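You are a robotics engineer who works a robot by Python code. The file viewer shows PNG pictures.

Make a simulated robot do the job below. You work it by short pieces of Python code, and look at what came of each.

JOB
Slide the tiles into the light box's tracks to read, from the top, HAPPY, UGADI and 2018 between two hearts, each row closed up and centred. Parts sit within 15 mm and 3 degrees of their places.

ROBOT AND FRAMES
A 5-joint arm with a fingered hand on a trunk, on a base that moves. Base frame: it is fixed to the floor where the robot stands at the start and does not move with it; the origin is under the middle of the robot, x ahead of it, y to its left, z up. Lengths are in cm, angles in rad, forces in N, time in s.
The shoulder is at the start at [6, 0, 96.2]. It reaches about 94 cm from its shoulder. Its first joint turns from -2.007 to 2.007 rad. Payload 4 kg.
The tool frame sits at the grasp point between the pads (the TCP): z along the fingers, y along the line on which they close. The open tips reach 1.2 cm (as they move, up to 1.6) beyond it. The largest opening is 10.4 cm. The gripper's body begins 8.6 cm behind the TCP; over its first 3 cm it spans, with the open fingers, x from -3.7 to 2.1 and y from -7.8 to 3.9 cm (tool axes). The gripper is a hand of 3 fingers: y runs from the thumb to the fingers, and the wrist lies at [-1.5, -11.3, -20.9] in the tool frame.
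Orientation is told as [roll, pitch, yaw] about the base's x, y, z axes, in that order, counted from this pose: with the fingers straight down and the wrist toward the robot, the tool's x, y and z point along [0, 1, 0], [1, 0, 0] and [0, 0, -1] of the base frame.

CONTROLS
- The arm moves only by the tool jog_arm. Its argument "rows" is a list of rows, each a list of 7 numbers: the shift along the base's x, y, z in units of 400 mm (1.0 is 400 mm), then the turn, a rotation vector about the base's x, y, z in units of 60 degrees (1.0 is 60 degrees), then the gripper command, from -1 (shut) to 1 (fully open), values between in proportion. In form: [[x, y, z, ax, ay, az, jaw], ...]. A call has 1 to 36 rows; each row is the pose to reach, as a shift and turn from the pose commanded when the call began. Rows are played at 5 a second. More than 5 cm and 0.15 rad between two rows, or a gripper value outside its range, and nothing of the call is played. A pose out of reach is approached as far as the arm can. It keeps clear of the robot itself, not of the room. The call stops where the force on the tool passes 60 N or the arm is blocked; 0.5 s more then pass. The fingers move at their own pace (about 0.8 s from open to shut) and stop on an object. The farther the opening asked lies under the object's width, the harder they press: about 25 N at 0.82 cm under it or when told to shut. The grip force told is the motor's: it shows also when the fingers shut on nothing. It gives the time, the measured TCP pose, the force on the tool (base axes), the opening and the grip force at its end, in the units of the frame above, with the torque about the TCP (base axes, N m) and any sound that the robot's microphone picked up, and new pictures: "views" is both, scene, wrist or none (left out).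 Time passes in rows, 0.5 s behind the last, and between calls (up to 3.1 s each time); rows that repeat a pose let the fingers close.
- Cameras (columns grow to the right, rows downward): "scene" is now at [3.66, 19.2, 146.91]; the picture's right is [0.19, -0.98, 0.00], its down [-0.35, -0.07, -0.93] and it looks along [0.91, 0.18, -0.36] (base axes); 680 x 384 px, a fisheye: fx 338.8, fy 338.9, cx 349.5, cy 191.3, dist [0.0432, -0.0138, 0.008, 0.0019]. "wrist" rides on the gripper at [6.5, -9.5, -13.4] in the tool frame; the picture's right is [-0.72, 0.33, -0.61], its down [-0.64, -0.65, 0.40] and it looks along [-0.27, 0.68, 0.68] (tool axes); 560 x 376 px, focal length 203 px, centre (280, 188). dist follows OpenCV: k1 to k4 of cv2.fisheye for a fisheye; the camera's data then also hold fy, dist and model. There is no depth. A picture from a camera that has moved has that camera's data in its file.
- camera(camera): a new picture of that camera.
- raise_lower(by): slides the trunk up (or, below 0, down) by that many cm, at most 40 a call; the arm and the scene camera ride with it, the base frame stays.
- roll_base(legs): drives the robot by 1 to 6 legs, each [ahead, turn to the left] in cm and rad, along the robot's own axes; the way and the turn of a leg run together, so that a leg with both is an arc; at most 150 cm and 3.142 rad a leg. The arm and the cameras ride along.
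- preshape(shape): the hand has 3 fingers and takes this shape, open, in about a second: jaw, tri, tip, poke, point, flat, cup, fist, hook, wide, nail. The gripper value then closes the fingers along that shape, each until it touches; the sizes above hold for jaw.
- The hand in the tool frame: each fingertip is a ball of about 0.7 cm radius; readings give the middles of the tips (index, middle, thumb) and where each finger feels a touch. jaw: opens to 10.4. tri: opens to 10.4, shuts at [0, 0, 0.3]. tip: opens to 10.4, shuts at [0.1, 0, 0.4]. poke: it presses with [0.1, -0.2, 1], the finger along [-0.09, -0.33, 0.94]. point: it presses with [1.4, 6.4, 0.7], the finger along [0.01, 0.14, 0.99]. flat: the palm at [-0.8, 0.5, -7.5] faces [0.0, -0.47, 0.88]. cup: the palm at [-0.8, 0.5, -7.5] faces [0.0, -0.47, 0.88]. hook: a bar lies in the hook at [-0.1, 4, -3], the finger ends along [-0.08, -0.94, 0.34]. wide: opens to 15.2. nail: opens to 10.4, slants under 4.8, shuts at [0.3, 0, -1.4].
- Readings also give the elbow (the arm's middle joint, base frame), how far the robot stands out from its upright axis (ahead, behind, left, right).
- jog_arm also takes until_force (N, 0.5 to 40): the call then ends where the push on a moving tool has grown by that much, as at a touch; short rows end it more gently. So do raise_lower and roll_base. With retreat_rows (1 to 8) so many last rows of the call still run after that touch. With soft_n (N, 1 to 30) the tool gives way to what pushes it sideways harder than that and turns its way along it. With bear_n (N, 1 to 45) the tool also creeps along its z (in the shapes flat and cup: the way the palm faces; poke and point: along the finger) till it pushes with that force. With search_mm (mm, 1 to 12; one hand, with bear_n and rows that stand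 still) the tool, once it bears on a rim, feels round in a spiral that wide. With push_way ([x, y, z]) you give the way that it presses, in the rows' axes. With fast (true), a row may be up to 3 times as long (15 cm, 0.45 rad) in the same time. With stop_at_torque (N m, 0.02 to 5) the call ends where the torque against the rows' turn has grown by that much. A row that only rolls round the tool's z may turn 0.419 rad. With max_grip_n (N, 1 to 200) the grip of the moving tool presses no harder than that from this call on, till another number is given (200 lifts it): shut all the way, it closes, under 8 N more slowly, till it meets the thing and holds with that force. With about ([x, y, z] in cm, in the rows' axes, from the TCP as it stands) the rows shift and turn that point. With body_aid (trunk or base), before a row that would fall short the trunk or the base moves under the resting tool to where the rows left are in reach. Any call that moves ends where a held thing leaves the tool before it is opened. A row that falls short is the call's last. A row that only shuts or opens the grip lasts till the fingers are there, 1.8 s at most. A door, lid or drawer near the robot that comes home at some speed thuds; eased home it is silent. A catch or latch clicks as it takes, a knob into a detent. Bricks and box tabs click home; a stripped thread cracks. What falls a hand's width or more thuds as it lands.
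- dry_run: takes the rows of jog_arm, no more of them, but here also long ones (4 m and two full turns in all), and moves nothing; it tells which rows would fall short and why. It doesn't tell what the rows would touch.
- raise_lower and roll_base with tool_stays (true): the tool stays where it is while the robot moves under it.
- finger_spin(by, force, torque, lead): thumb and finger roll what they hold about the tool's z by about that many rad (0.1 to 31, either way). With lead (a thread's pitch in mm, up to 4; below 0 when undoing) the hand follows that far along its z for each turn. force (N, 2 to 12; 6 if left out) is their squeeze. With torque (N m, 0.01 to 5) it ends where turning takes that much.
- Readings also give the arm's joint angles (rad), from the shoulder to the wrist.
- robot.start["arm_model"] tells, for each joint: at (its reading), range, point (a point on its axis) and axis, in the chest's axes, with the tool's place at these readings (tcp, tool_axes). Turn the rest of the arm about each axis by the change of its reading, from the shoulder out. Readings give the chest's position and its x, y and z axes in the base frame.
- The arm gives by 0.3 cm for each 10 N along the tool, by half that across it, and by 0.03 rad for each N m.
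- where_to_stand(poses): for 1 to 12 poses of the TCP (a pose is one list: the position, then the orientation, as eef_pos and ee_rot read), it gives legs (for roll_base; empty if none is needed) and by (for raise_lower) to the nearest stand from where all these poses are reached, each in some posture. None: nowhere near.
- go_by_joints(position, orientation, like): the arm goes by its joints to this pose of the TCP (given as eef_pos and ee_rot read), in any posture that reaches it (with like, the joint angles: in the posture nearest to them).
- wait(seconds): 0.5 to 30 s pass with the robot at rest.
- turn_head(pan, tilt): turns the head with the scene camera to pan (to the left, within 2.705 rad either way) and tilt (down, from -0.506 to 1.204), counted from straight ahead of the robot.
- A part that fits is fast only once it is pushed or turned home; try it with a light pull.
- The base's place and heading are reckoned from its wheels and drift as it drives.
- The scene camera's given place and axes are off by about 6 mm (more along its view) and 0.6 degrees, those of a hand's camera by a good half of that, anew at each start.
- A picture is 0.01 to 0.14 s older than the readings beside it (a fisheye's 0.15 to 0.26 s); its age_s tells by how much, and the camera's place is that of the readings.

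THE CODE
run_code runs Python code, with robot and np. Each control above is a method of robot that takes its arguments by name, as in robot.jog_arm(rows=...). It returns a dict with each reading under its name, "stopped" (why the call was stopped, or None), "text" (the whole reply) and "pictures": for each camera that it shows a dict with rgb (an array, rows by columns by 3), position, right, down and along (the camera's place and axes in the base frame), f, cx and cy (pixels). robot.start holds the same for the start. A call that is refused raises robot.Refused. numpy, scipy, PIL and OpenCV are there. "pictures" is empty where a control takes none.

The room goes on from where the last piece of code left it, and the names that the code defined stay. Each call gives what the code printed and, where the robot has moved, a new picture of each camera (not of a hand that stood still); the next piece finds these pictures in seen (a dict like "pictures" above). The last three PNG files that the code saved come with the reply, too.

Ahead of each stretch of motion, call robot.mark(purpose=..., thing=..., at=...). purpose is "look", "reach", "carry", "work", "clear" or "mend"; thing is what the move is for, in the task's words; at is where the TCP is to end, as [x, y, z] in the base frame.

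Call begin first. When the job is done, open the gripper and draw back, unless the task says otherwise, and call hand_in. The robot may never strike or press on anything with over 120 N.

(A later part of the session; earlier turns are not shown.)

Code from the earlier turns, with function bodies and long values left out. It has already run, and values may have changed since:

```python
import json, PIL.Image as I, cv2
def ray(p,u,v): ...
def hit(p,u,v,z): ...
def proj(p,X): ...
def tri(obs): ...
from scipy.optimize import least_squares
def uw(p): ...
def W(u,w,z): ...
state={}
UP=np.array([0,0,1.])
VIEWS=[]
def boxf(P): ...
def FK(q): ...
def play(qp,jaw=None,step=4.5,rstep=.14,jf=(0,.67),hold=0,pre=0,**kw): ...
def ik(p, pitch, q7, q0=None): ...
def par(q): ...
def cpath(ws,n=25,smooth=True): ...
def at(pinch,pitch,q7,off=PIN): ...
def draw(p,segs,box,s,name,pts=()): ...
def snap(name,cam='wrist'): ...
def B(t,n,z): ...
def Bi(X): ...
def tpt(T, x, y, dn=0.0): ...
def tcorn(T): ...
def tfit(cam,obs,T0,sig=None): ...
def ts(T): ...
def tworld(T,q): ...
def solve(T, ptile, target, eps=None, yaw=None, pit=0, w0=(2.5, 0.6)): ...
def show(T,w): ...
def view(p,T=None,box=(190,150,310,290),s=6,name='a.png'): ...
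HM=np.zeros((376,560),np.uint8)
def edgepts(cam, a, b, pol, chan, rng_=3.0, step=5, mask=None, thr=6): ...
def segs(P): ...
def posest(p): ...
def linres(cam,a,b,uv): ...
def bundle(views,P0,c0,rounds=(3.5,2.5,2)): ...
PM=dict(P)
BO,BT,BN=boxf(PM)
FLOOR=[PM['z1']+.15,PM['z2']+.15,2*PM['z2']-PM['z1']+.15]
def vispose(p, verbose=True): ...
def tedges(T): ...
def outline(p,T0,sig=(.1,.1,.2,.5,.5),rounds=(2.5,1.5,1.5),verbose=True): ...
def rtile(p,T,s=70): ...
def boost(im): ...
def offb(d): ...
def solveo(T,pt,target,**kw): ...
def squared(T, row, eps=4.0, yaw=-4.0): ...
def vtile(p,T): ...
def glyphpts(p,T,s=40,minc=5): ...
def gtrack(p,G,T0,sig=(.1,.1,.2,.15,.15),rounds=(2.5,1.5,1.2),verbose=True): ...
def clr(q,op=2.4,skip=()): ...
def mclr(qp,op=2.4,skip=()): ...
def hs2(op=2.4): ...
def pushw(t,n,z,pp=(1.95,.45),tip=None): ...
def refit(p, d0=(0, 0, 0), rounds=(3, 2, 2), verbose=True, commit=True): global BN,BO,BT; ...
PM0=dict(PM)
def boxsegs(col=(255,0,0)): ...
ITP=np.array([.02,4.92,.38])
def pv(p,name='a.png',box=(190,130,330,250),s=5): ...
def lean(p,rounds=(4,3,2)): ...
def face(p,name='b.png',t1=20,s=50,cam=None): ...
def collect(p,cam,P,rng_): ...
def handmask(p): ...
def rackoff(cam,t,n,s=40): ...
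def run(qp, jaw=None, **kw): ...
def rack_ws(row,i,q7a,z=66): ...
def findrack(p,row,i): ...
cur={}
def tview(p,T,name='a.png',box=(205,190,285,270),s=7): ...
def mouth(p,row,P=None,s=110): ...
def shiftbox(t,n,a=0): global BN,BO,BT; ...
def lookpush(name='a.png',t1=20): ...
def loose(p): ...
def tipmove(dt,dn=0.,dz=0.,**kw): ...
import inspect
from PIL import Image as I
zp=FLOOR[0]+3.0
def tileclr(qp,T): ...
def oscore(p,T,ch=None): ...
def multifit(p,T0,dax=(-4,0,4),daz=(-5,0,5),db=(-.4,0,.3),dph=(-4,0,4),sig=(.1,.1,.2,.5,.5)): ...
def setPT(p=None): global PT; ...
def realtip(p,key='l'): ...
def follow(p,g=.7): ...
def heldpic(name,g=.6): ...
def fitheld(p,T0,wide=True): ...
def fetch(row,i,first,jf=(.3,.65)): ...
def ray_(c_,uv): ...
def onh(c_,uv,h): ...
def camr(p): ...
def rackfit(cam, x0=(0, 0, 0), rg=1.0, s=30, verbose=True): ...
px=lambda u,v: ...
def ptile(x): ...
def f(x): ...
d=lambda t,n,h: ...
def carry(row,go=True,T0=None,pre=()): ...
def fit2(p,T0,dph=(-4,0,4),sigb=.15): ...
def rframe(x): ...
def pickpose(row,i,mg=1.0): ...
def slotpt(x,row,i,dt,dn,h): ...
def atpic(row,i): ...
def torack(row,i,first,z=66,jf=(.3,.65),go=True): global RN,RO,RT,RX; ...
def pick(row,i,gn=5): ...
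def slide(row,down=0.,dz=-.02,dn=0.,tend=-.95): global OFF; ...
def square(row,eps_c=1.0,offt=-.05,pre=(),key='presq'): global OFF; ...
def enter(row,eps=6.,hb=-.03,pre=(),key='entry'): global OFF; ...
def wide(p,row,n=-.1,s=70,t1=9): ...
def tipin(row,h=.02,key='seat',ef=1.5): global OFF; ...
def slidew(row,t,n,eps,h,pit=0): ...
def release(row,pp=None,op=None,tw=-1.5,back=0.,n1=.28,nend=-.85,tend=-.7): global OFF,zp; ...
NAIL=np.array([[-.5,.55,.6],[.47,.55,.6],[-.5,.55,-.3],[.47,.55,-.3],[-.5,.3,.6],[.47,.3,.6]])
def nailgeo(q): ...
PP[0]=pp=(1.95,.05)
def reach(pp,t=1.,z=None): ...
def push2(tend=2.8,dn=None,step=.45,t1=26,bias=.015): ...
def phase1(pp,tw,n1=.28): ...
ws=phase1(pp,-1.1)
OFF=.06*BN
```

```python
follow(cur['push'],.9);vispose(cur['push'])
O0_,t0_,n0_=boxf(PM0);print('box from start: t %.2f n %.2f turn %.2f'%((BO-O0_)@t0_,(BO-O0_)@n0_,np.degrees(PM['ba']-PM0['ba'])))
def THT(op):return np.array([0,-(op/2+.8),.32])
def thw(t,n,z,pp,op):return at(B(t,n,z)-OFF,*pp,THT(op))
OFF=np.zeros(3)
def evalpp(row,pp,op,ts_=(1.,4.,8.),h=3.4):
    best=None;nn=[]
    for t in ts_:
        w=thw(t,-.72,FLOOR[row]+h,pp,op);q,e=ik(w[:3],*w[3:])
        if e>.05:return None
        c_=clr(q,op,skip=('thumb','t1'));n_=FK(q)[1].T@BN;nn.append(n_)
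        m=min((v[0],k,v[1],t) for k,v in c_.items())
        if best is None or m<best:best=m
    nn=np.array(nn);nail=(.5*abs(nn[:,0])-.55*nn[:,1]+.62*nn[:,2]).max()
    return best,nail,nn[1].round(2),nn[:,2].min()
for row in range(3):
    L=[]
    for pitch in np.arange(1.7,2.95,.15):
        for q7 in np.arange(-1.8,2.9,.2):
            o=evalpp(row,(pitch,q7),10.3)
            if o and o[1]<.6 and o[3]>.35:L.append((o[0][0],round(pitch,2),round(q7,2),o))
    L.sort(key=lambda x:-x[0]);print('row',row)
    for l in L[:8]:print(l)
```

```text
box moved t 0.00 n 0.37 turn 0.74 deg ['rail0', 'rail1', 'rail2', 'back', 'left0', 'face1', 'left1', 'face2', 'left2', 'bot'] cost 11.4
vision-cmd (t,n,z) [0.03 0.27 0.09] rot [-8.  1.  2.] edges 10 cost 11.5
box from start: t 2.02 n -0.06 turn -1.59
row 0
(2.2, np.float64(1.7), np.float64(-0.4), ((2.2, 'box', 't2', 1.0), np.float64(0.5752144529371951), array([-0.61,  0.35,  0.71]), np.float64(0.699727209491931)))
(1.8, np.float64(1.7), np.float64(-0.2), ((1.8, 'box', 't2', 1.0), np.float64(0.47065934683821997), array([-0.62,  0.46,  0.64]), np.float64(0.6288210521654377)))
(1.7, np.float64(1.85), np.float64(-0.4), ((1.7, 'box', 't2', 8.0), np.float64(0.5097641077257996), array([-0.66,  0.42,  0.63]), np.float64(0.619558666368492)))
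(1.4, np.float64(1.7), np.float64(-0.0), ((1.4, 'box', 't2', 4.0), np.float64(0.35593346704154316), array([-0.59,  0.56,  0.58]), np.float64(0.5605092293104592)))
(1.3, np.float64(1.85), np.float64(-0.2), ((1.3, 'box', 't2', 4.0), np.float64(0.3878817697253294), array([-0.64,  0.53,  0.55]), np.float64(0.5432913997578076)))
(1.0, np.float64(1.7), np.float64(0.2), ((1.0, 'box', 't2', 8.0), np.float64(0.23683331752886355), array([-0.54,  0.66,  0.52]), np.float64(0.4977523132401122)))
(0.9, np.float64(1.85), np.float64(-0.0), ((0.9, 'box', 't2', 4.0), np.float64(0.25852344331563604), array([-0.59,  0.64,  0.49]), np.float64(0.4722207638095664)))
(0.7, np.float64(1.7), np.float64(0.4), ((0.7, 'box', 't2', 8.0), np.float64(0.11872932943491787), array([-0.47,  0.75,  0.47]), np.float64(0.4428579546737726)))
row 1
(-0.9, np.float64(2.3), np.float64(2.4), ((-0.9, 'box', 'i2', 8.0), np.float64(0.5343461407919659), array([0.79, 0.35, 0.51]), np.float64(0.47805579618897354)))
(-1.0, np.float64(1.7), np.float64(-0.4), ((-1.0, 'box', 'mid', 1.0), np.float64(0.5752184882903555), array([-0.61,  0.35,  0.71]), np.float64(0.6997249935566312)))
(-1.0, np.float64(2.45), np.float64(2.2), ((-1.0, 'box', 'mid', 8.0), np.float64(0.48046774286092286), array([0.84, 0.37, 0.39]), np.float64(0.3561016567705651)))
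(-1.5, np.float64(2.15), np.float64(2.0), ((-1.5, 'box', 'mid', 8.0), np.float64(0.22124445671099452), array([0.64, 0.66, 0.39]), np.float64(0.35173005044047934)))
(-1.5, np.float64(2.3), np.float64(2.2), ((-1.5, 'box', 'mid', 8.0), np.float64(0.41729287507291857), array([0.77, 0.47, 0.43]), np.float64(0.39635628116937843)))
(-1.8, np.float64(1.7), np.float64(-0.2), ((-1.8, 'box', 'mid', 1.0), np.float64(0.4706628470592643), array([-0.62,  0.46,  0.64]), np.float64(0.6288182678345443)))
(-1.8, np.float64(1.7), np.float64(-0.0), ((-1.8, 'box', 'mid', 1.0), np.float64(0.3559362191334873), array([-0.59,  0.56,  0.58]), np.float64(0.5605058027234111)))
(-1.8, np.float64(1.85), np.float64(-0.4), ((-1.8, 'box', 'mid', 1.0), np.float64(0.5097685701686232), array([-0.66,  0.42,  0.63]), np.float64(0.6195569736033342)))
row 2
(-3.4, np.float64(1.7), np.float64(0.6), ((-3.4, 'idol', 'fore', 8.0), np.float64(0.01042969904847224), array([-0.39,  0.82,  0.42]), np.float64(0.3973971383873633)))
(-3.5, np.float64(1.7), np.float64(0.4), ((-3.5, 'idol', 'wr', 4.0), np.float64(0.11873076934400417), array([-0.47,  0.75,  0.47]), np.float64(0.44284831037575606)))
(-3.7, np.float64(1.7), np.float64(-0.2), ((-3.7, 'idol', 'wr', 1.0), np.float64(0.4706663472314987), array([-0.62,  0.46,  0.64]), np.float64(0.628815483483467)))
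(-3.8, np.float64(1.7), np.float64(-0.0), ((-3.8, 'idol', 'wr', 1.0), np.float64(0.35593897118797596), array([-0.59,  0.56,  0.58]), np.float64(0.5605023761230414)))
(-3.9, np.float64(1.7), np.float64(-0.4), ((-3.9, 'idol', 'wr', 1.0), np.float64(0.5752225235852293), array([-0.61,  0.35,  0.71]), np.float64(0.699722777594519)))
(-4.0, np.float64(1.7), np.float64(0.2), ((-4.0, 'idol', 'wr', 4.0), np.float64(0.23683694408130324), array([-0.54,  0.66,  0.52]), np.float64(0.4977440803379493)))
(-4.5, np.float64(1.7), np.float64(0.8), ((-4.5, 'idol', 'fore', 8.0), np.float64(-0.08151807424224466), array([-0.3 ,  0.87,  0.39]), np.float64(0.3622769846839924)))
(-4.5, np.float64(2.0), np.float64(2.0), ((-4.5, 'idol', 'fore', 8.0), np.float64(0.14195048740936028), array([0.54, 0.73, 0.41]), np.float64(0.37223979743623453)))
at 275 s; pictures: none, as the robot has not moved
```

```python
def ITPo(op):return np.array([.02,op/2+.67,.38])
def evalp(row,pp,op,ts_=(-3,-1.,2.,6.2),h=3.0):
    best={};G=[]
    for t in ts_:
        w=at(B(t,-.9 if t>-2 else .2,FLOOR[row]+h),*pp,ITPo(op));q,e=ik(w[:3],*w[3:])
        if e>.05:return None
        c_=clr(q,op,skip=('i1',));G.append(nailgeo(q))
        for k,v in c_.items():
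            if k not in best or v<best[k]:best[k]=v
    return best,G
for row,pitches in ((0,(1.9,2.1,2.3)),(1,(2.1,2.3,2.45)),(2,(2.3,2.45,2.6,2.75))):
    for pitch in pitches:
        for q7 in (-.3,-.55,-.8,-1.05,-1.3):
            s_=''
            for op in (3.,6.,8.5):
                o=evalp(row,(pitch,q7),op)
                if o is None:s_+=' | --';continue
                b_,G=o;s_+=' | op%.0f box %.1f%s idol %.1f%s pl %.1f tb %.1f'%(op,*b_['box'],*b_['idol'],b_['plate'][0],b_['table'][0])
            if o:print(row,pitch,q7,'ramp %.0f-%.0f reach %.2f n'%(G[1][1],G[-1][1],G[1][0][1]),G[1][4][1].round(2),s_)
```

```text
0 1.9 -0.3 ramp 39-43 reach 0.95 n [-0.61  0.55  0.57]  | op3 box 0.4i2 idol 4.5cam pl 12.4 tb 14.8 | op6 box 1.1i2 idol 3.7cam pl 10.4 tb 13.2 | op8 box 1.7i2 idol 3.1cam pl 8.9 tb 11.9
0 1.9 -0.55 ramp 45-49 reach 0.94 n [-0.61  0.43  0.67]  | op3 box 0.9i2 idol 3.2cam pl 12.9 tb 15.1 | op6 box 1.6i2 idol 2.5cam pl 11.3 tb 13.8 | op8 box 2.1i2 idol 2.0cam pl 10.0 tb 12.7
0 1.9 -0.8 ramp 52-56 reach 0.91 n [-0.58  0.31  0.76]  | op3 box 0.9i2 idol 2.2cam pl 13.2 tb 15.7 | op6 box 1.5thumb idol 1.7cam pl 12.5 tb 14.7 | op8 box 2.5i2 idol 1.3cam pl 11.5 tb 13.8
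0 1.9 -1.05 ramp 63-67 reach 0.86 n [-0.51  0.19  0.84]  | op3 box 0.5thumb idol 1.4cam pl 12.4 tb 15.7 | op6 box 1.2thumb idol 1.2cam pl 12.2 tb 15.4 | op8 box 2.7i2 idol 0.9cam pl 11.9 tb 15.2
0 1.9 -1.3 ramp 76-80 reach 0.80 n [-0.41  0.1   0.91]  | op3 box 0.1thumb idol 1.1cam pl 12.1 tb 15.3 | op6 box 0.7thumb idol 1.1cam pl 12.1 tb 15.3 | op8 box 2.8i2 idol 1.1cam pl 12.1 tb 15.3
0 2.1 -0.3 ramp 42-46 reach 0.93 n [-0.65  0.62  0.43]  | op3 box -0.0i2 idol 8.0cam pl 13.0 tb 15.6 | op6 box 0.6i2 idol 6.9t2 pl 11.6 tb 14.5 | op8 box 1.2i2 idol 5.6t2 pl 10.5 tb 13.6
0 2.1 -0.55 ramp 51-55 reach 0.93 n [-0.69  0.49  0.53]  | op3 box 0.5i2 idol 6.8cam pl 13.5 tb 15.9 | op6 box 1.1i2 idol 6.4cam pl 12.4 tb 15.0 | op8 box 1.6i2 idol 6.1cam pl 11.4 tb 14.3
0 2.1 -0.8 ramp 61-65 reach 0.92 n [-0.69  0.35  0.64]  | op3 box 0.5i2 idol 5.9cam pl 14.2 tb 16.3 | op6 box 1.4i2 idol 5.6cam pl 13.5 tb 15.8 | op8 box 2.1i2 idol 5.4cam pl 12.8 tb 15.4
0 2.1 -1.05 ramp 70-74 reach 0.88 n [-0.64  0.21  0.74]  | op3 box 0.6thumb idol 5.2cam pl 15.0 tb 16.9 | op6 box 1.3thumb idol 5.2cam pl 14.8 tb 16.8 | op8 box 2.3i2 idol 5.1cam pl 14.6 tb 16.7
0 2.1 -1.3 ramp 78-82 reach 0.82 n [-0.55  0.09  0.83]  | op3 box 0.0thumb idol 4.9cam pl 15.6 tb 17.6 | op6 box 0.6thumb idol 5.1cam pl 15.7 tb 17.9 | op8 box 2.5i2 idol 5.2cam pl 15.7 tb 17.9
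0 2.3 -0.3 ramp 45-49 reach 0.88 n [-0.69  0.67  0.28]  | op3 box -0.4i2 idol 10.0t2 pl 13.8 tb 16.4 | op6 box 0.2i2 idol 8.5t2 pl 12.9 tb 15.9 | op8 box 0.7i2 idol 6.8t1 pl 12.3 tb 15.5
0 2.3 -0.55 ramp 53-57 reach 0.90 n [-0.76  0.52  0.39]  | op3 box 0.1i2 idol 10.2cam pl 14.2 tb 16.6 | op6 box 0.7i2 idol 9.0t2 pl 13.6 tb 16.3 | op8 box 1.1i2 idol 8.2t2 pl 13.1 tb 16.1
0 2.3 -0.8 ramp 61-65 reach 0.89 n [-0.78  0.36  0.5 ]  | op3 box 0.0i2 idol 9.4cam pl 14.9 tb 17.1 | op6 box 0.9i2 idol 9.4cam pl 14.6 tb 17.0 | op8 box 1.4mid idol 9.2t2 pl 14.3 tb 17.0
0 2.3 -1.05 ramp 69-73 reach 0.86 n [-0.76  0.21  0.62]  | op3 box 0.5i2 idol 8.9cam pl 15.6 tb 17.6 | op6 box 1.2i2 idol 9.0cam pl 15.8 tb 17.9 | op8 box 1.7mid idol 9.1cam pl 15.9 tb 18.1
0 2.3 -1.3 ramp 74-21 reach 0.81 n [-0.68  0.06  0.73]  | op3 box -0.1thumb idol 8.6cam pl 15.8 tb 18.0 | op6 box 0.3thumb idol 8.9cam pl 15.9 tb 18.0 | op8 box 2.0mid idol 9.2cam pl 15.9 tb 18.1
1 2.1 -0.3 ramp 42-46 reach 0.93 n [-0.65  0.62  0.43]  | op3 box -0.0i2 idol 0.9cam pl 6.6 tb 8.4 | op6 box 0.6i2 idol 0.3cam pl 4.8 tb 7.4 | op8 box 1.2i2 idol -0.1cam pl 3.4 tb 6.5
1 2.1 -0.55 ramp 51-55 reach 0.93 n [-0.69  0.49  0.53]  | op3 box 0.5i2 idol -0.3cam pl 7.2 tb 8.7 | op6 box 1.1i2 idol -0.7cam pl 5.8 tb 7.9 | op8 box 1.6i2 idol -1.1cam pl 4.7 tb 7.2
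1 2.1 -0.8 ramp 61-65 reach 0.92 n [-0.69  0.35  0.64]  | op3 box 0.5i2 idol -1.2cam pl 7.9 tb 9.2 | op6 box 1.4i2 idol -1.5cam pl 7.1 tb 8.7 | op8 box 2.1i2 idol -1.7cam pl 6.4 tb 8.2
1 2.1 -1.05 ramp 70-74 reach 0.88 n [-0.64  0.21  0.74]  | op3 box 0.6thumb idol -1.9cam pl 8.7 tb 9.8 | op6 box 1.3thumb idol -2.0cam pl 8.5 tb 9.7 | op8 box 2.3i2 idol -2.0cam pl 8.3 tb 9.6
1 2.1 -1.3 ramp 78-82 reach 0.82 n [-0.55  0.09  0.83]  | op3 box 0.0thumb idol -2.2cam pl 8.8 tb 10.5 | op6 box 0.6thumb idol -2.1cam pl 8.9 tb 10.8 | op8 box 2.5i2 idol -1.9cam pl 9.1 tb 10.8
1 2.3 -0.3 ramp 45-49 reach 0.88 n [-0.69  0.67  0.28]  | op3 box -0.4i2 idol 4.1cam pl 7.2 tb 9.2 | op6 box 0.2i2 idol 3.9cam pl 5.9 tb 8.7 | op8 box 0.7i2 idol 3.6t3 pl 5.2 tb 8.3
1 2.3 -0.55 ramp 53-57 reach 0.90 n [-0.76  0.52  0.39]  | op3 box 0.1i2 idol 3.1cam pl 7.8 tb 9.5 | op6 box 0.7i2 idol 3.0cam pl 6.9 tb 9.2 | op8 box 1.1i2 idol 2.8cam pl 6.1 tb 8.9
1 2.3 -0.8 ramp 61-65 reach 0.89 n [-0.78  0.36  0.5 ]  | op3 box 0.0i2 idol 2.3cam pl 8.5 tb 9.9 | op6 box 0.9i2 idol 2.3cam pl 8.0 tb 9.9 | op8 box 1.4mid idol 2.3cam pl 7.7 tb 9.8
1 2.3 -1.05 ramp 69-73 reach 0.86 n [-0.76  0.21  0.62]  | op3 box 0.5i2 idol 1.7cam pl 9.4 tb 10.4 | op6 box 1.2i2 idol 1.9cam pl 9.4 tb 10.8 | op8 box 1.7mid idol 2.0cam pl 9.5 tb 11.0
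1 2.3 -1.3 ramp 74-21 reach 0.81 n [-0.68  0.06  0.73]  | op3 box -0.1thumb idol 1.4cam pl 9.2 tb 10.9 | op6 box 0.3thumb idol 1.8cam pl 9.4 tb 10.9 | op8 box 2.0mid idol 2.1cam pl 9.5 tb 10.9
1 2.45 -0.3 ramp 38-42 reach 0.82 n [-0.72  0.68  0.15]  | -- | op6 box -0.2mid idol 6.2t3 pl 6.9 tb 9.8 | op8 box 0.3i2 idol 4.9t2 pl 6.6 tb 9.7
1 2.45 -0.55 ramp 48-52 reach 0.85 n [-0.81  0.53  0.27]  | -- | op6 box 0.2mid idol 5.5cam pl 7.7 tb 10.2 | op8 box 0.7i2 idol 5.5cam pl 7.4 tb 10.3
1 2.45 -0.8 ramp 57-61 reach 0.86 n [-0.85  0.36  0.39]  | -- | -- | op8 box 1.0mid idol 5.0cam pl 8.8 tb 11.1
1 2.45 -1.05 ramp 62-66 reach 0.83 n [-0.83  0.19  0.52]  | -- | -- | op8 box 1.2mid idol 4.8cam pl 9.9 tb 11.2
1 2.45 -1.3 ramp 68-21 reach 0.78 n [-0.76  0.02  0.64]  | -- | -- | op8 box 1.5mid idol 4.9cam pl 9.7 tb 11.0
2 2.3 -0.3 ramp 45-49 reach 0.88 n [-0.69  0.67  0.28]  | op3 box -0.4i2 idol -2.3cam pl 2.6 tb 2.1 | op6 box 0.2i2 idol -2.3cam pl 0.9 tb 1.6 | op8 box 0.7i2 idol -2.3cam pl -0.5 tb 1.2
2 2.3 -0.55 ramp 53-57 reach 0.90 n [-0.76  0.52  0.39]  | op3 box 0.1i2 idol -2.3cam pl 2.9 tb 2.4 | op6 box 0.7i2 idol -2.3cam pl 2.1 tb 2.1 | op8 box 1.1i2 idol -2.3cam pl 1.0 tb 1.8
2 2.3 -0.8 ramp 61-65 reach 0.89 n [-0.78  0.36  0.5 ]  | op3 box 0.0i2 idol -2.3cam pl 3.3 tb 2.8 | op6 box 0.9i2 idol -2.3cam pl 3.1 tb 2.7 | op8 box 1.4mid idol -2.3cam pl 2.7 tb 2.7
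2 2.3 -1.05 ramp 69-73 reach 0.86 n [-0.76  0.21  0.62]  | op3 box 0.5i2 idol -2.3cam pl 3.8 tb 3.3 | op6 box 1.2i2 idol -2.3cam pl 3.8 tb 3.6 | op8 box 1.7mid idol -2.3cam pl 3.9 tb 3.9
2 2.3 -1.3 ramp 74-21 reach 0.81 n [-0.68  0.06  0.73]  | op3 box -0.1thumb idol -2.3cam pl 3.2 tb 3.7 | op6 box 0.3thumb idol -2.3cam pl 3.4 tb 3.8 | op8 box 2.0mid idol -2.3cam pl 3.7 tb 3.8
2 2.45 -0.3 ramp 38-42 reach 0.82 n [-0.72  0.68  0.15]  | -- | -- | op8 box 0.3i2 idol -0.9cam pl -0.1 tb 2.6
2 2.45 -0.55 ramp 48-52 reach 0.85 n [-0.81  0.53  0.27]  | -- | -- | op8 box 0.7i2 idol -1.6cam pl 1.7 tb 3.1
2 2.45 -0.8 ramp 57-61 reach 0.86 n [-0.85  0.36  0.39]  | -- | -- | op8 box 1.0mid idol -2.1cam pl 3.4 tb 3.9
2 2.45 -1.05 ramp 62-66 reach 0.83 n [-0.83  0.19  0.52]  | -- | -- | op8 box 1.2mid idol -2.3cam pl 5.0 tb 4.1
2 2.45 -1.3 ramp 68-21 reach 0.78 n [-0.76  0.02  0.64]  | -- | -- | op8 box 1.5mid idol -2.0cam pl 4.5 tb 3.9
at 275 s; pictures: none, as the robot has not moved
```

```python
NC=ITP+NAIL[0]
def cornerw(t,n,pp,z=None):return at(B(t,n,z or zp)-OFF,*pp,NC)
def look(t1=26,g=0.):
    p=snap('push');cur['push']=p;follow(p,g);vispose(p);loose(p)
    cur['nc']=Bi(p['lp']+p['lR']@NC);print('nail corner',cur['nc'],'by reading',Bi(p['lp']+p['lR']@(p['tips'][0]+NAIL[0])),'tips',p['tips'][0]);face(p,'a.png',t1,34,p['lcam'])
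def cmove(dt,dn=0.,dz=0.):
    w0=par(state['qc']);P_,R=FK(state['qc']);return at(P_+R@NC+dt*BT+dn*BN+dz*UP,w0[3],w0[4],NC)
OFF=.08*BN;pp2=(2.1,-.8);zp=FLOOR[0]+2.9
ws=[cmove(-.2,-.55),cornerw(.6,-.75,(2.03,-.4)),cornerw(-.1,-.55,pp2),cornerw(.45,-.2,pp2)]
qp=cpath(ws);print(mclr(qp,8.5,skip=('i1',)))
robot.mark(purpose='work',thing='push HAPPY to the middle of its track',at=[float(x) for x in cornerw(6.2,0,pp2)[:3]])
r=play(qp,step=1.,rstep=.12);look(g=.6)
```

```text
{'box': (1.4, 'i2'), 'wall': (10.9, 'thumb'), 'idol': (3.9, 't2'), 'plate': (8.8, 'thumb'), 'table': (12.0, 'thumb'), 'coco': (20.7, 'wr')}
11 rows t 277.2 | err [ 0.22 -0.11 -0.19] [-11.   4.   6.] F [-0.2, 0.9, 0.2] T [-0.01, 0.02, -0.01] op 8.75 grip 0.1 chest 81.25 []
box moved t 0.11 n 0.12 turn 0.16 deg ['rail0', 'rail1', 'rail2', 'back', 'left0', 'face1', 'left1', 'face2', 'left2', 'bot'] cost 11.2
vision-cmd (t,n,z) [-0.01  0.24 -0.11] rot [-12.   6.   6.] edges 10 cost 11.4
nail corner [ 0.4  -0.16 68.46] by reading [ 0.43 -0.12 68.47] tips [0.   4.96 0.39]
at 277 s; pictures: scene, wrist, a.png
```

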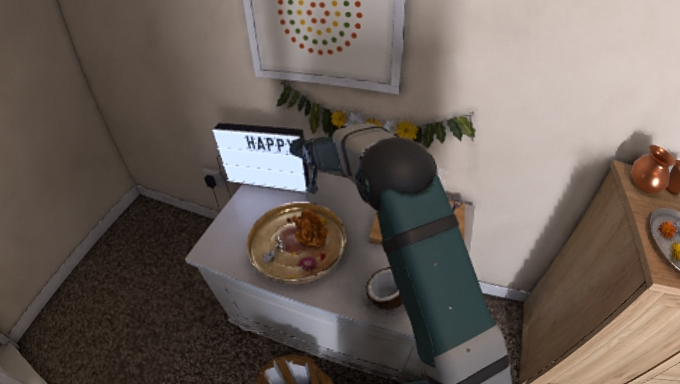

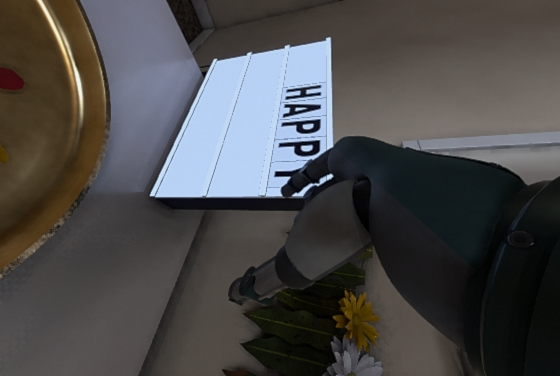

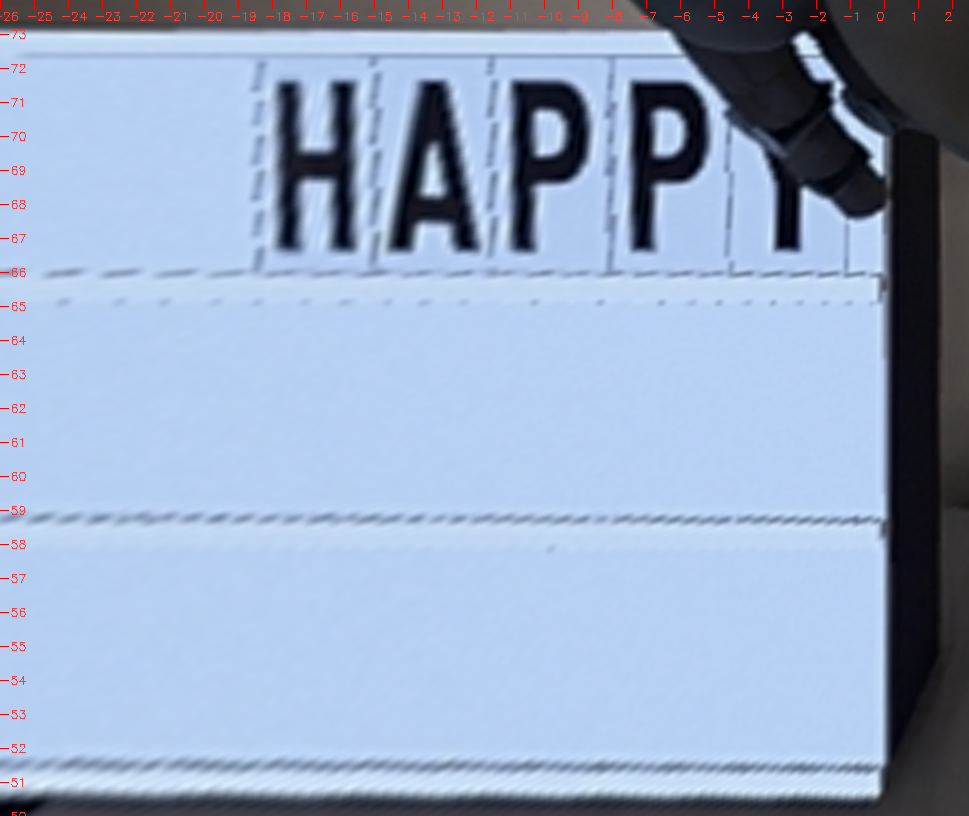

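```python
r=play(cpath([cmove(.25,.19),cmove(.6,.22),cmove(3.0,.26)]),step=.4,until_force=2.5);look()
```

```text
10 rows t 279.7 | err [ 0.09  0.04 -0.18] [-10.   1.   6.] F [-0.7, 0.4, 0.2] T [-0.03, 0.05, -0.01] op 8.75 grip 0.1 chest 81.25 []
box moved t 0.01 n 0.14 turn 0.66 deg ['rail0', 'rail1', 'rail2', 'back', 'face0', 'left0', 'face1', 'left1', 'face2', 'left2', 'bot'] cost 12.5
vision-cmd (t,n,z) [ 0.17 -0.01 -0.14] rot [-8.  1. -2.] edges 11 cost 21.4
nail corner [ 3.55 -0.16 68.49] by reading [ 3.58 -0.13 68.5 ] tips [0.   4.96 0.39]
at 280 s; pictures: scene, wrist, a.png
```

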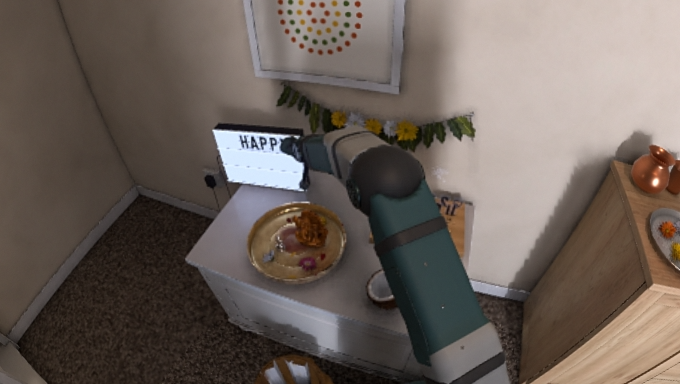

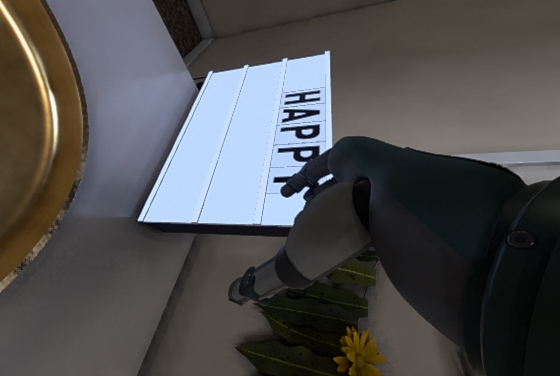

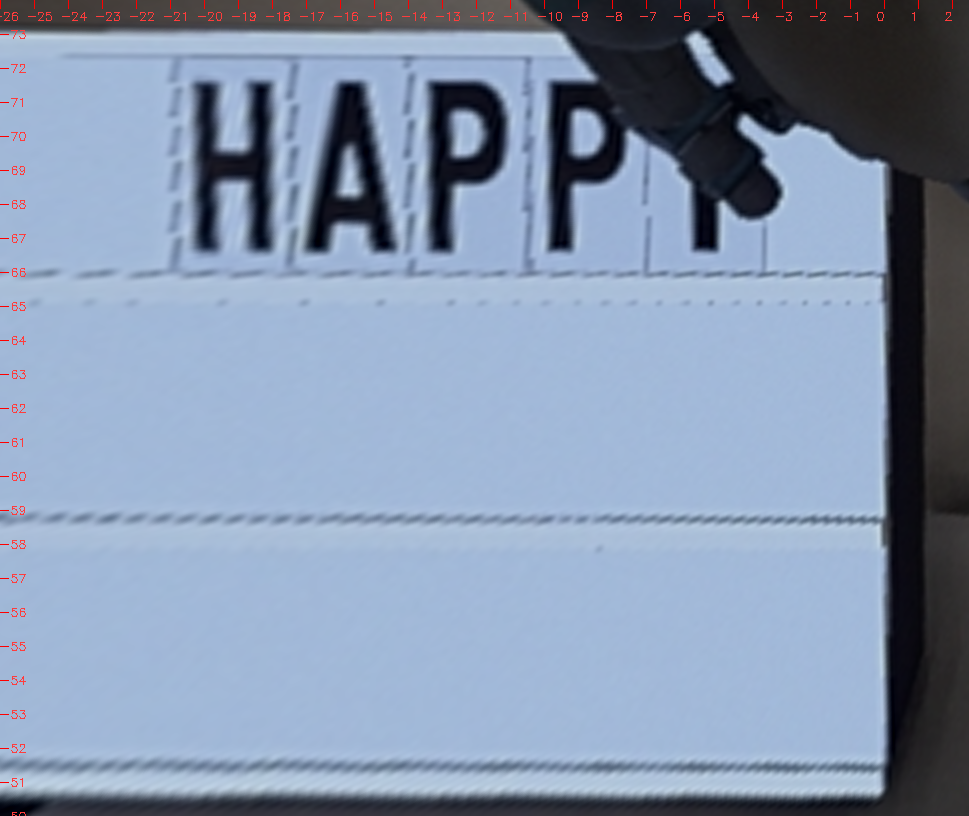

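```python
follow(cur['push'],.8)
r=play(cpath([cmove(.05,.12),cmove(.35,.16),cmove(2.75,.21)]),step=.4,until_force=2.5);look(t1=31)
```

```text
box moved t 0.01 n 0.14 turn 0.66 deg ['rail0', 'rail1', 'rail2', 'back', 'face0', 'left0', 'face1', 'left1', 'face2', 'left2', 'bot'] cost 12.5
9 rows t 282.0 | err [ 0.07 -0.21 -0.04] [-11.  -1.   4.] F [-0.6, 1.1, -0.4] T [0.03, 0.0, 0.05] op 8.38 grip 0.0 chest 81.25 ['touch: [[-0.62, 5.42, 0.97], -, -]']
box moved t -0.10 n 0.29 turn 0.44 deg ['rail0', 'rail1', 'rail2', 'back', 'left0', 'face1', 'left1', 'face2', 'left2', 'bot'] cost 11.1
vision-cmd (t,n,z) [ 0.06  0.04 -0.09] rot [-7.  0. -0.] edges 10 cost 18.9
nail corner [ 6.2  -0.01 68.55] by reading [ 6.13  0.05 68.59] tips [-0.07  4.88  0.39]
at 282 s; pictures: scene, wrist, a.png
```

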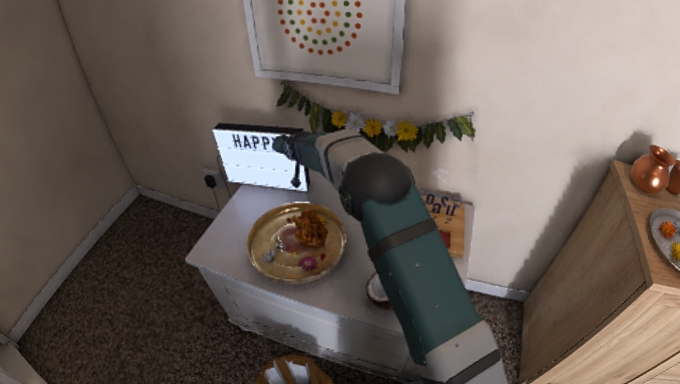

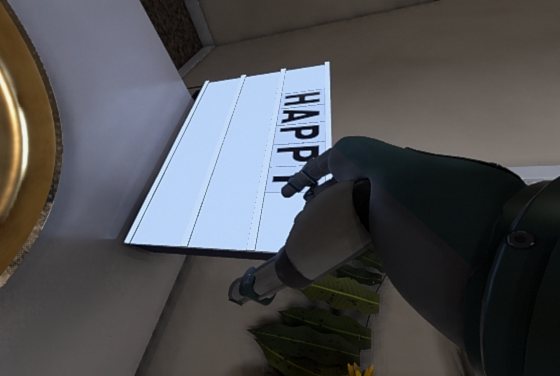

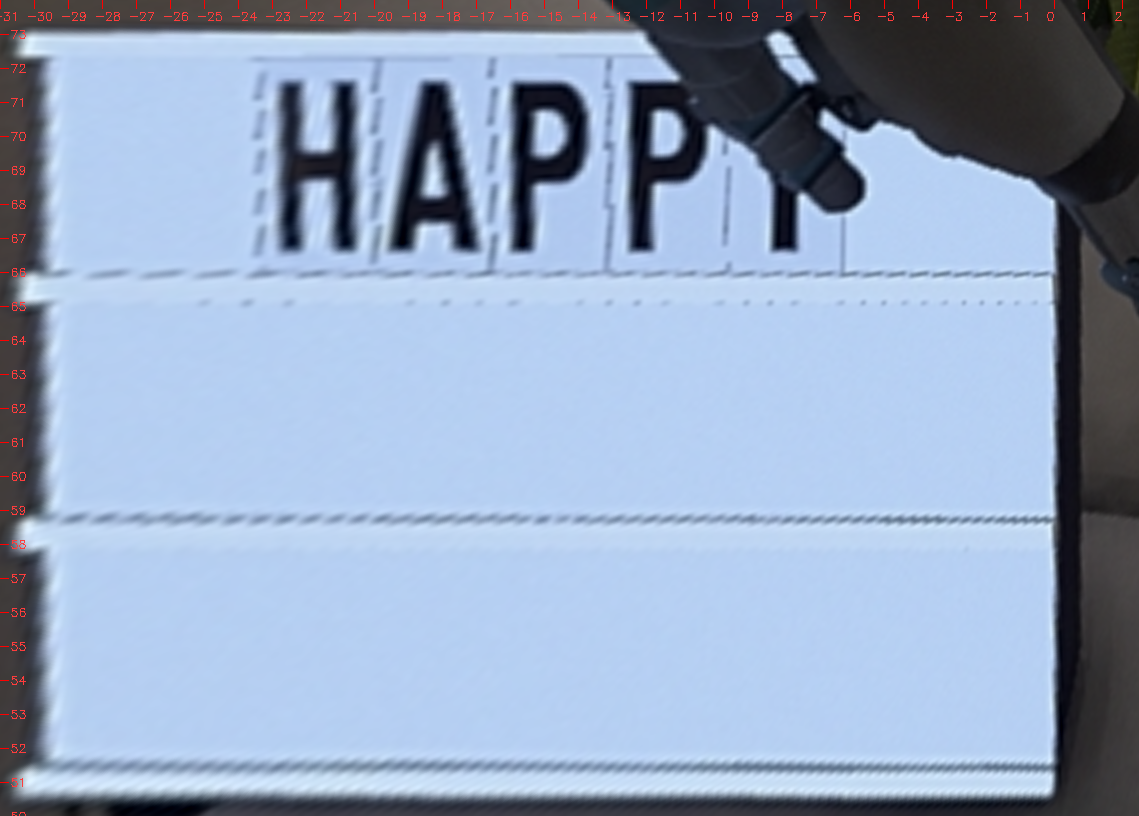

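```python
follow(cur['push'],.85)
O0_,t0_,n0_=boxf(PM0);print('box from start: t %.2f n %.2f turn %.2f'%((BO-O0_)@t0_,(BO-O0_)@n0_,np.degrees(PM['ba']-PM0['ba'])))
cands={k:v for k,v in globals().items() if isinstance(v,dict) and 'rgb' in v and 'position' in v and v['rgb'].shape[1]==680}
for k,v in cands.items():print(k,np.round(v['position'],1),np.round(v['along'],2))
for k,v in enumerate(VIEWS):
    if v['rgb'].shape[1]==680:print('V',k,v['name'],np.round(v['position'],1))
X=W(45,16,60);print(Bi(X))
vis=[]
for k,v in enumerate(VIEWS):
    if v['rgb'].shape[1]!=560:continue
    if (X-v['position'])@v['along']<3:continue
    u_,v_=proj(v,X)[0]
    if -30<u_<590 and -30<v_<406:print(k,v['name'],round(u_),round(v_),'masked' if 0<=u_<560 and 0<=v_<376 and HM[int(v_),int(u_)] else '',Bi(np.array(v['position'])).round(0))
```

```text
box moved t -0.10 n 0.29 turn 0.44 deg ['rail0', 'rail1', 'rail2', 'back', 'left0', 'face1', 'left1', 'face2', 'left2', 'bot'] cost 11.1
box from start: t 2.01 n 0.37 turn -0.59
S0 [  3.7  19.2 146.9] [ 0.91  0.18 -0.36]
S1 [  2.2  15.2 142.9] [ 0.68 -0.17 -0.72]
S2 [ -0.2  17.3 140. ] [ 0.36 -0.   -0.93]
S3 [ 58.6  44.9 142.5] [ 0.58 -0.31 -0.75]
S4 [ 56.5  46.  140. ] [ 0.32 -0.17 -0.93]
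S5 [ 68.7  31.2 140. ] [ 0.25 -0.26 -0.93]
S6 [ 61.4  36.  140. ] [ 0.35 -0.11 -0.93]
S7 [ 63.7  34.  128.4] [ 0.66 -0.32 -0.68]
sc [ 63.7  34.  128.4] [ 0.66 -0.32 -0.68]
[ -8.73 -20.57  60.  ]
2 W10 346 1  [-34. -17.  82.]
3 W11 471 246 masked [-51.  -6.  80.]
4 W12 498 251 masked [-52.  -5.  76.]
5 W13 520 253 masked [-52.  -5.  74.]
6 W14 520 253 masked [-52.  -5.  74.]
7 W15 490 267 masked [-51.  -7.  77.]
25 pre 477 245 masked [-47.  -4.  77.]
26 at 509 241 masked [-47.  -3.  74.]
27 held 476 261 masked [-47.  -6.  77.]
41 pre 472 223 masked [-42.  -4.  78.]
42 at 504 220 masked [-42.  -4.  74.]
43 held 468 241 masked [-42.  -6.  78.]
50 pre 455 209 masked [-38.  -3.  78.]
51 at 487 204 masked [-38.  -3.  74.]
52 held 452 228 masked [-37.  -6.  78.]
53 at 489 205 masked [-38.  -3.  74.]
54 oops 491 204 masked [-38.  -3.  74.]
55 oops2 491 204 masked [-38.  -3.  74.]
56 up 471 214 masked [-37.  -4.  76.]
57 held 471 214 masked [-37.  -4.  76.]
64 pre 433 235 masked [-33.  -3.  77.]
65 at 462 231 masked [-33.  -3.  74.]
66 held 424 251 masked [-32.  -5.  78.]
at 282 s; pictures: none, as the robot has not moved
```

```python
ims=[];X=W(45,16,58);BOXES={}
for k in ('S0','S1','S3','S5','S6','S7'):
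    v=cands[k];u_,v_=proj(v,X)[0];dist=np.linalg.norm(X-v['position']);h_=int(339*11/dist);print(k,round(u_),round(v_),h_)
    x0,y0=int(u_)-h_,int(v_)-h_
    if x0<0 or y0<0 or y0+2*h_>384:ims.append(np.zeros((480,480,3),np.uint8));continue
    im=cv2.resize(v['rgb'][y0:y0+2*h_,x0:x0+2*h_],(480,480),interpolation=cv2.INTER_CUBIC);s_=480/(2*h_);BOXES[k]=(x0,y0,s_)
    for z in (52,56,60,64):
        a=(proj(v,W(45,16,z))[0]-[x0-.5,y0-.5])*s_;cv2.circle(im,(int(a[0]),int(a[1])),3,(0,255,0),1)
    ims.append(im)
I.fromarray(np.vstack([np.hstack(ims[:3]),np.hstack(ims[3:])])).save('a.png')
```

```text
S0 406 287 25
S1 273 136 25
S3 329 204 34
S5 247 144 37
S6 348 94 36
S7 310 231 40
at 282 s; pictures: a.png
```

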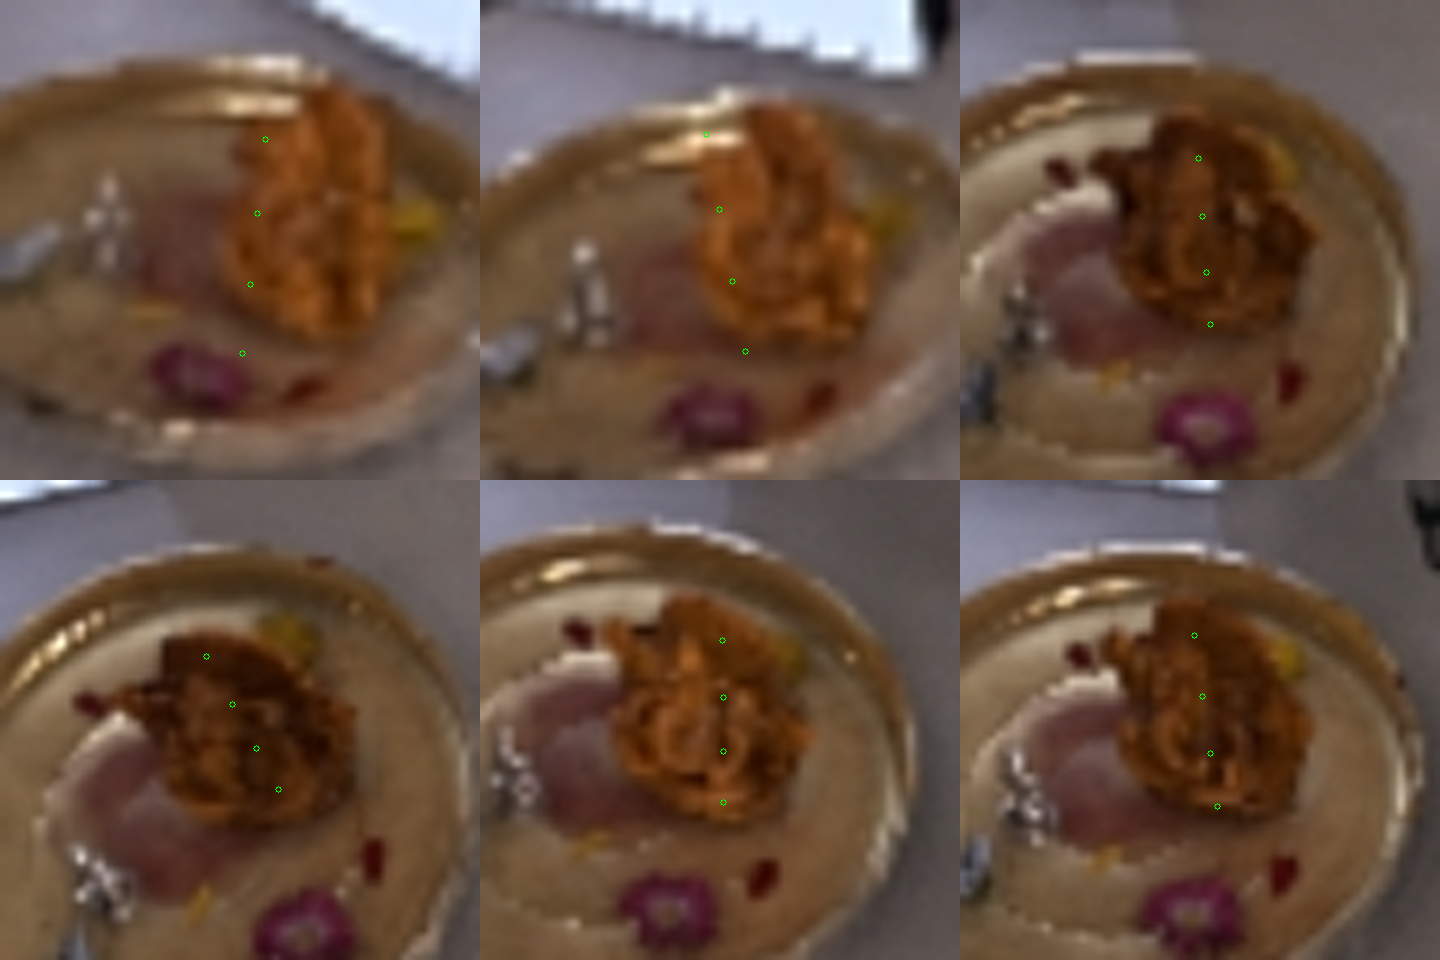

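```python
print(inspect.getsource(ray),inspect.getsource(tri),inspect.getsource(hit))
def pix(k,x,y):
    x0,y0,s_=BOXES[k];return np.array([x0-.5+(x%480)/s_,y0-.5+(y%480)/s_])
marks={'S0':dict(pet=(303,390),fl=(198,378),top=(335,88)),'S1':dict(pet=(818,402),fl=(712,415),top=(780,102)),'S3':dict(pet=(1291,381),fl=(1207,428),top=(1190,108)),
'S5':dict(pet=(373,862),fl=(303,935),top=(205,632)),'S6':dict(pet=(763,878),fl=(668,912),top=(692,596)),'S7':dict(pet=(1284,875),fl=(1193,912),top=(1188,598))}
ref=None;L=[]
for k in ('S7','S6','S5','S3','S1','S0'):
    v=cands[k];g=lambda nm,z:hit(v,*pix(k,*marks[k][nm]),z)
    base=(g('pet',51.5)+g('fl',52.))/2
    if ref is None:ref=base
    a,b=g('top',55)-base+ref,g('top',65)-base+ref;L.append((a,b));print(k,(base-ref).round(1),[np.round(uw(a+(b-a)*f),1) for f in (.5,.75,1)])
A=np.zeros((3,3));bb=np.zeros(3)
for a,b in L:d=(b-a)/np.linalg.norm(b-a);M_=np.eye(3)-np.outer(d,d);A+=M_;bb+=M_@a
Xt=np.linalg.solve(A,bb);print('top',uw(Xt),Xt[2],Bi(Xt))
v=cands['S7']
for nm,xy,z in (('front',(1225,822),51.5),('left',(1120,740),53),('right',(1312,735),54),('arm',(1112,645),58)):
    X=hit(v,*pix('S7',*xy),z);print(nm,uw(X),Bi(X))
O0_,t0_,n0_=boxf(PM0)
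print('box corner in S7',proj(v,O0_+50.8*UP),proj(v,O0_+73*UP))
I.fromarray(draw(v,[(O0_+50.8*UP-.3*n0_,O0_+73*UP-.3*n0_,(255,0,0)),(O0_+50.8*UP-.3*n0_,O0_+50.8*UP+29.84*t0_-.3*n0_,(255,0,0))],(200,110,360,290),5,None)).save('a.png')
```

```text
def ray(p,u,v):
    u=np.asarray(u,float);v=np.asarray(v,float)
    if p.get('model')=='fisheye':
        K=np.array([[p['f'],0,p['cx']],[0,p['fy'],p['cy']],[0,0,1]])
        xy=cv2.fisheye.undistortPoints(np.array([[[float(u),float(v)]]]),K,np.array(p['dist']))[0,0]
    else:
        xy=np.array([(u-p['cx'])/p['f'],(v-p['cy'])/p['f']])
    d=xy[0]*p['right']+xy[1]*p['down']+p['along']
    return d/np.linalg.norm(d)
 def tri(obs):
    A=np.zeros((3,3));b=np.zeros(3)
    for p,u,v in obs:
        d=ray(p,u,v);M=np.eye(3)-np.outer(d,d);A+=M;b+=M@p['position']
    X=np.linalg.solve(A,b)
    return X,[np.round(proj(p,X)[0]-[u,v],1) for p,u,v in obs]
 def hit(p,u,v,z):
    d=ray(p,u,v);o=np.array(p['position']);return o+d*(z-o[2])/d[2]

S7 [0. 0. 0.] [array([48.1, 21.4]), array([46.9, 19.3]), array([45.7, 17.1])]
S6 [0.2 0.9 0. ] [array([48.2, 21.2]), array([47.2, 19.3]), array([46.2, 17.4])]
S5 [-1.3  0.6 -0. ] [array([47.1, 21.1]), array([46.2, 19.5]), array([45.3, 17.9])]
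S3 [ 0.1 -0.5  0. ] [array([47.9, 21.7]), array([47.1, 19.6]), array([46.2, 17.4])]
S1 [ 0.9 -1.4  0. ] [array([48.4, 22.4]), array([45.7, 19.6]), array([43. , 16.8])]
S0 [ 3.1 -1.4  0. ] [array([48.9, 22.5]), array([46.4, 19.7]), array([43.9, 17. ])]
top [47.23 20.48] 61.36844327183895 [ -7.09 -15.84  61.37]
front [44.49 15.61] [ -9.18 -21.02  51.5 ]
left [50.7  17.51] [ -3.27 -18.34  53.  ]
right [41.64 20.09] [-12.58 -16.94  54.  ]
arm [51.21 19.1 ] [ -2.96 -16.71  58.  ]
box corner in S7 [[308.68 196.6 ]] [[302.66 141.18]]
at 282 s; pictures: a.png
```

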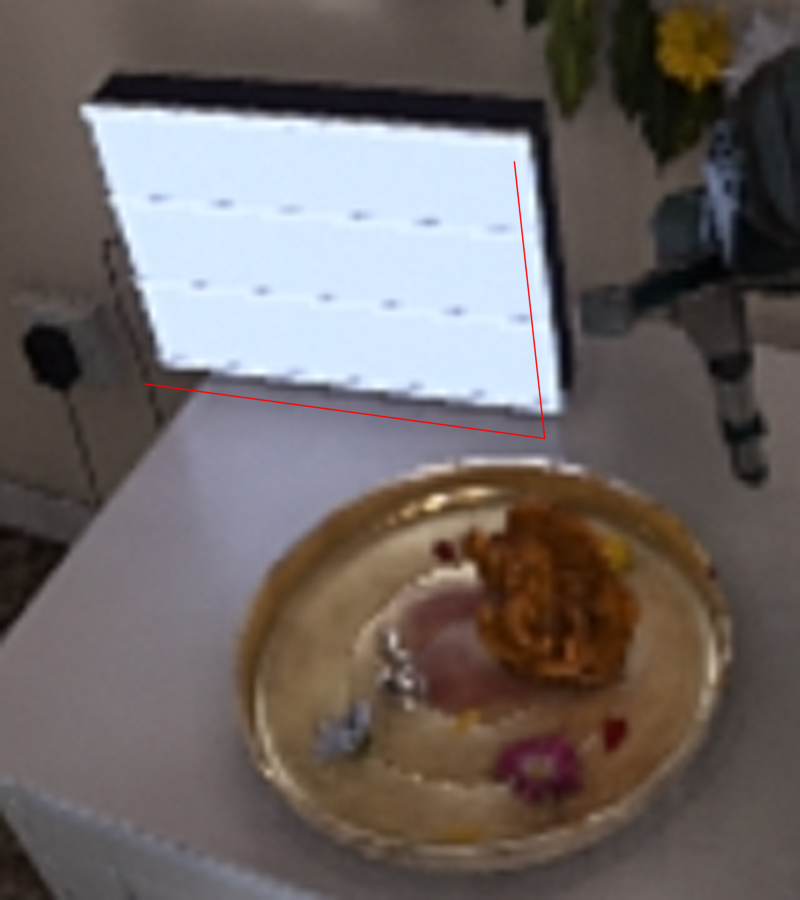

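```python
dpx=np.array([-4,5.2])
for nm,xy,z in (('front',(1225,822),51.5),('left',(1120,740),53),('right',(1312,735),54),('arm',(1112,645),58),('top',(1188,598),61.4),('top',(1188,598),63),('topR',(1250,620),60.5)):
    X=hit(v,*(pix('S7',*xy)+dpx),z);print(nm,uw(X),Bi(X))
rim=np.array([hit(v,*(np.array([199.5+x/5,109.5+y/5])+dpx),53.6) for x,y in((510,462),(732,650),(480,868),(237,690),(330,522),(660,510),(660,790),(300,812))])
o=least_squares(lambda x:np.hypot(*(rim[:,:2]-x[:2]).T)-x[2],np.r_[rim.mean(0)[:2],14]);PLC=np.r_[o.x[:2],53.6];PLR=o.x[2];print('plate',Bi(PLC),PLR,o.fun.round(1))
# the plate's rim as the hand camera saw it
pz=cur['push'];cam=pz['lcam']
for uv in ((80,130),(85,170),(60,235),(20,290),(55,40)):print(Bi(hit(cam,*uv,53.6)),np.hypot(*(hit(cam,*uv,53.6)-PLC)[:2]).round(1))
I.fromarray(boost(cv2.resize(pz['rgb'][:,:200],None,fx=2.5,fy=2.5))).save('a.png')
```

```text
front [44.85 13.52] [ -8.56 -23.05  51.5 ]
left [50.98 15.35] [ -2.71 -20.45  53.  ]
right [42.03 17.94] [-11.92 -19.03  54.  ]
arm [51.45 16.93] [ -2.45 -18.83  58.  ]
top [47.67 18.05] [ -6.34 -18.2   61.4 ]
top [46.91 16.73] [ -6.93 -19.6   63.  ]
topR [44.86 18.46] [ -9.18 -18.15  60.5 ]
plate [ -3.69 -22.56  53.6 ] 14.226181132557803 [ 0.3 -0.2  0.3 -0.1 -0.2 -0.  -0.1  0. ]
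[  6.22 -10.66  53.6 ] 15.5
[ 3.67 -8.78 53.6 ] 15.6
[-1.36 -7.65 53.6 ] 15.1
[-4.99 -7.8  53.6 ] 14.8
[ 10.73 -15.06  53.6 ] 16.3
at 282 s; pictures: a.png
```

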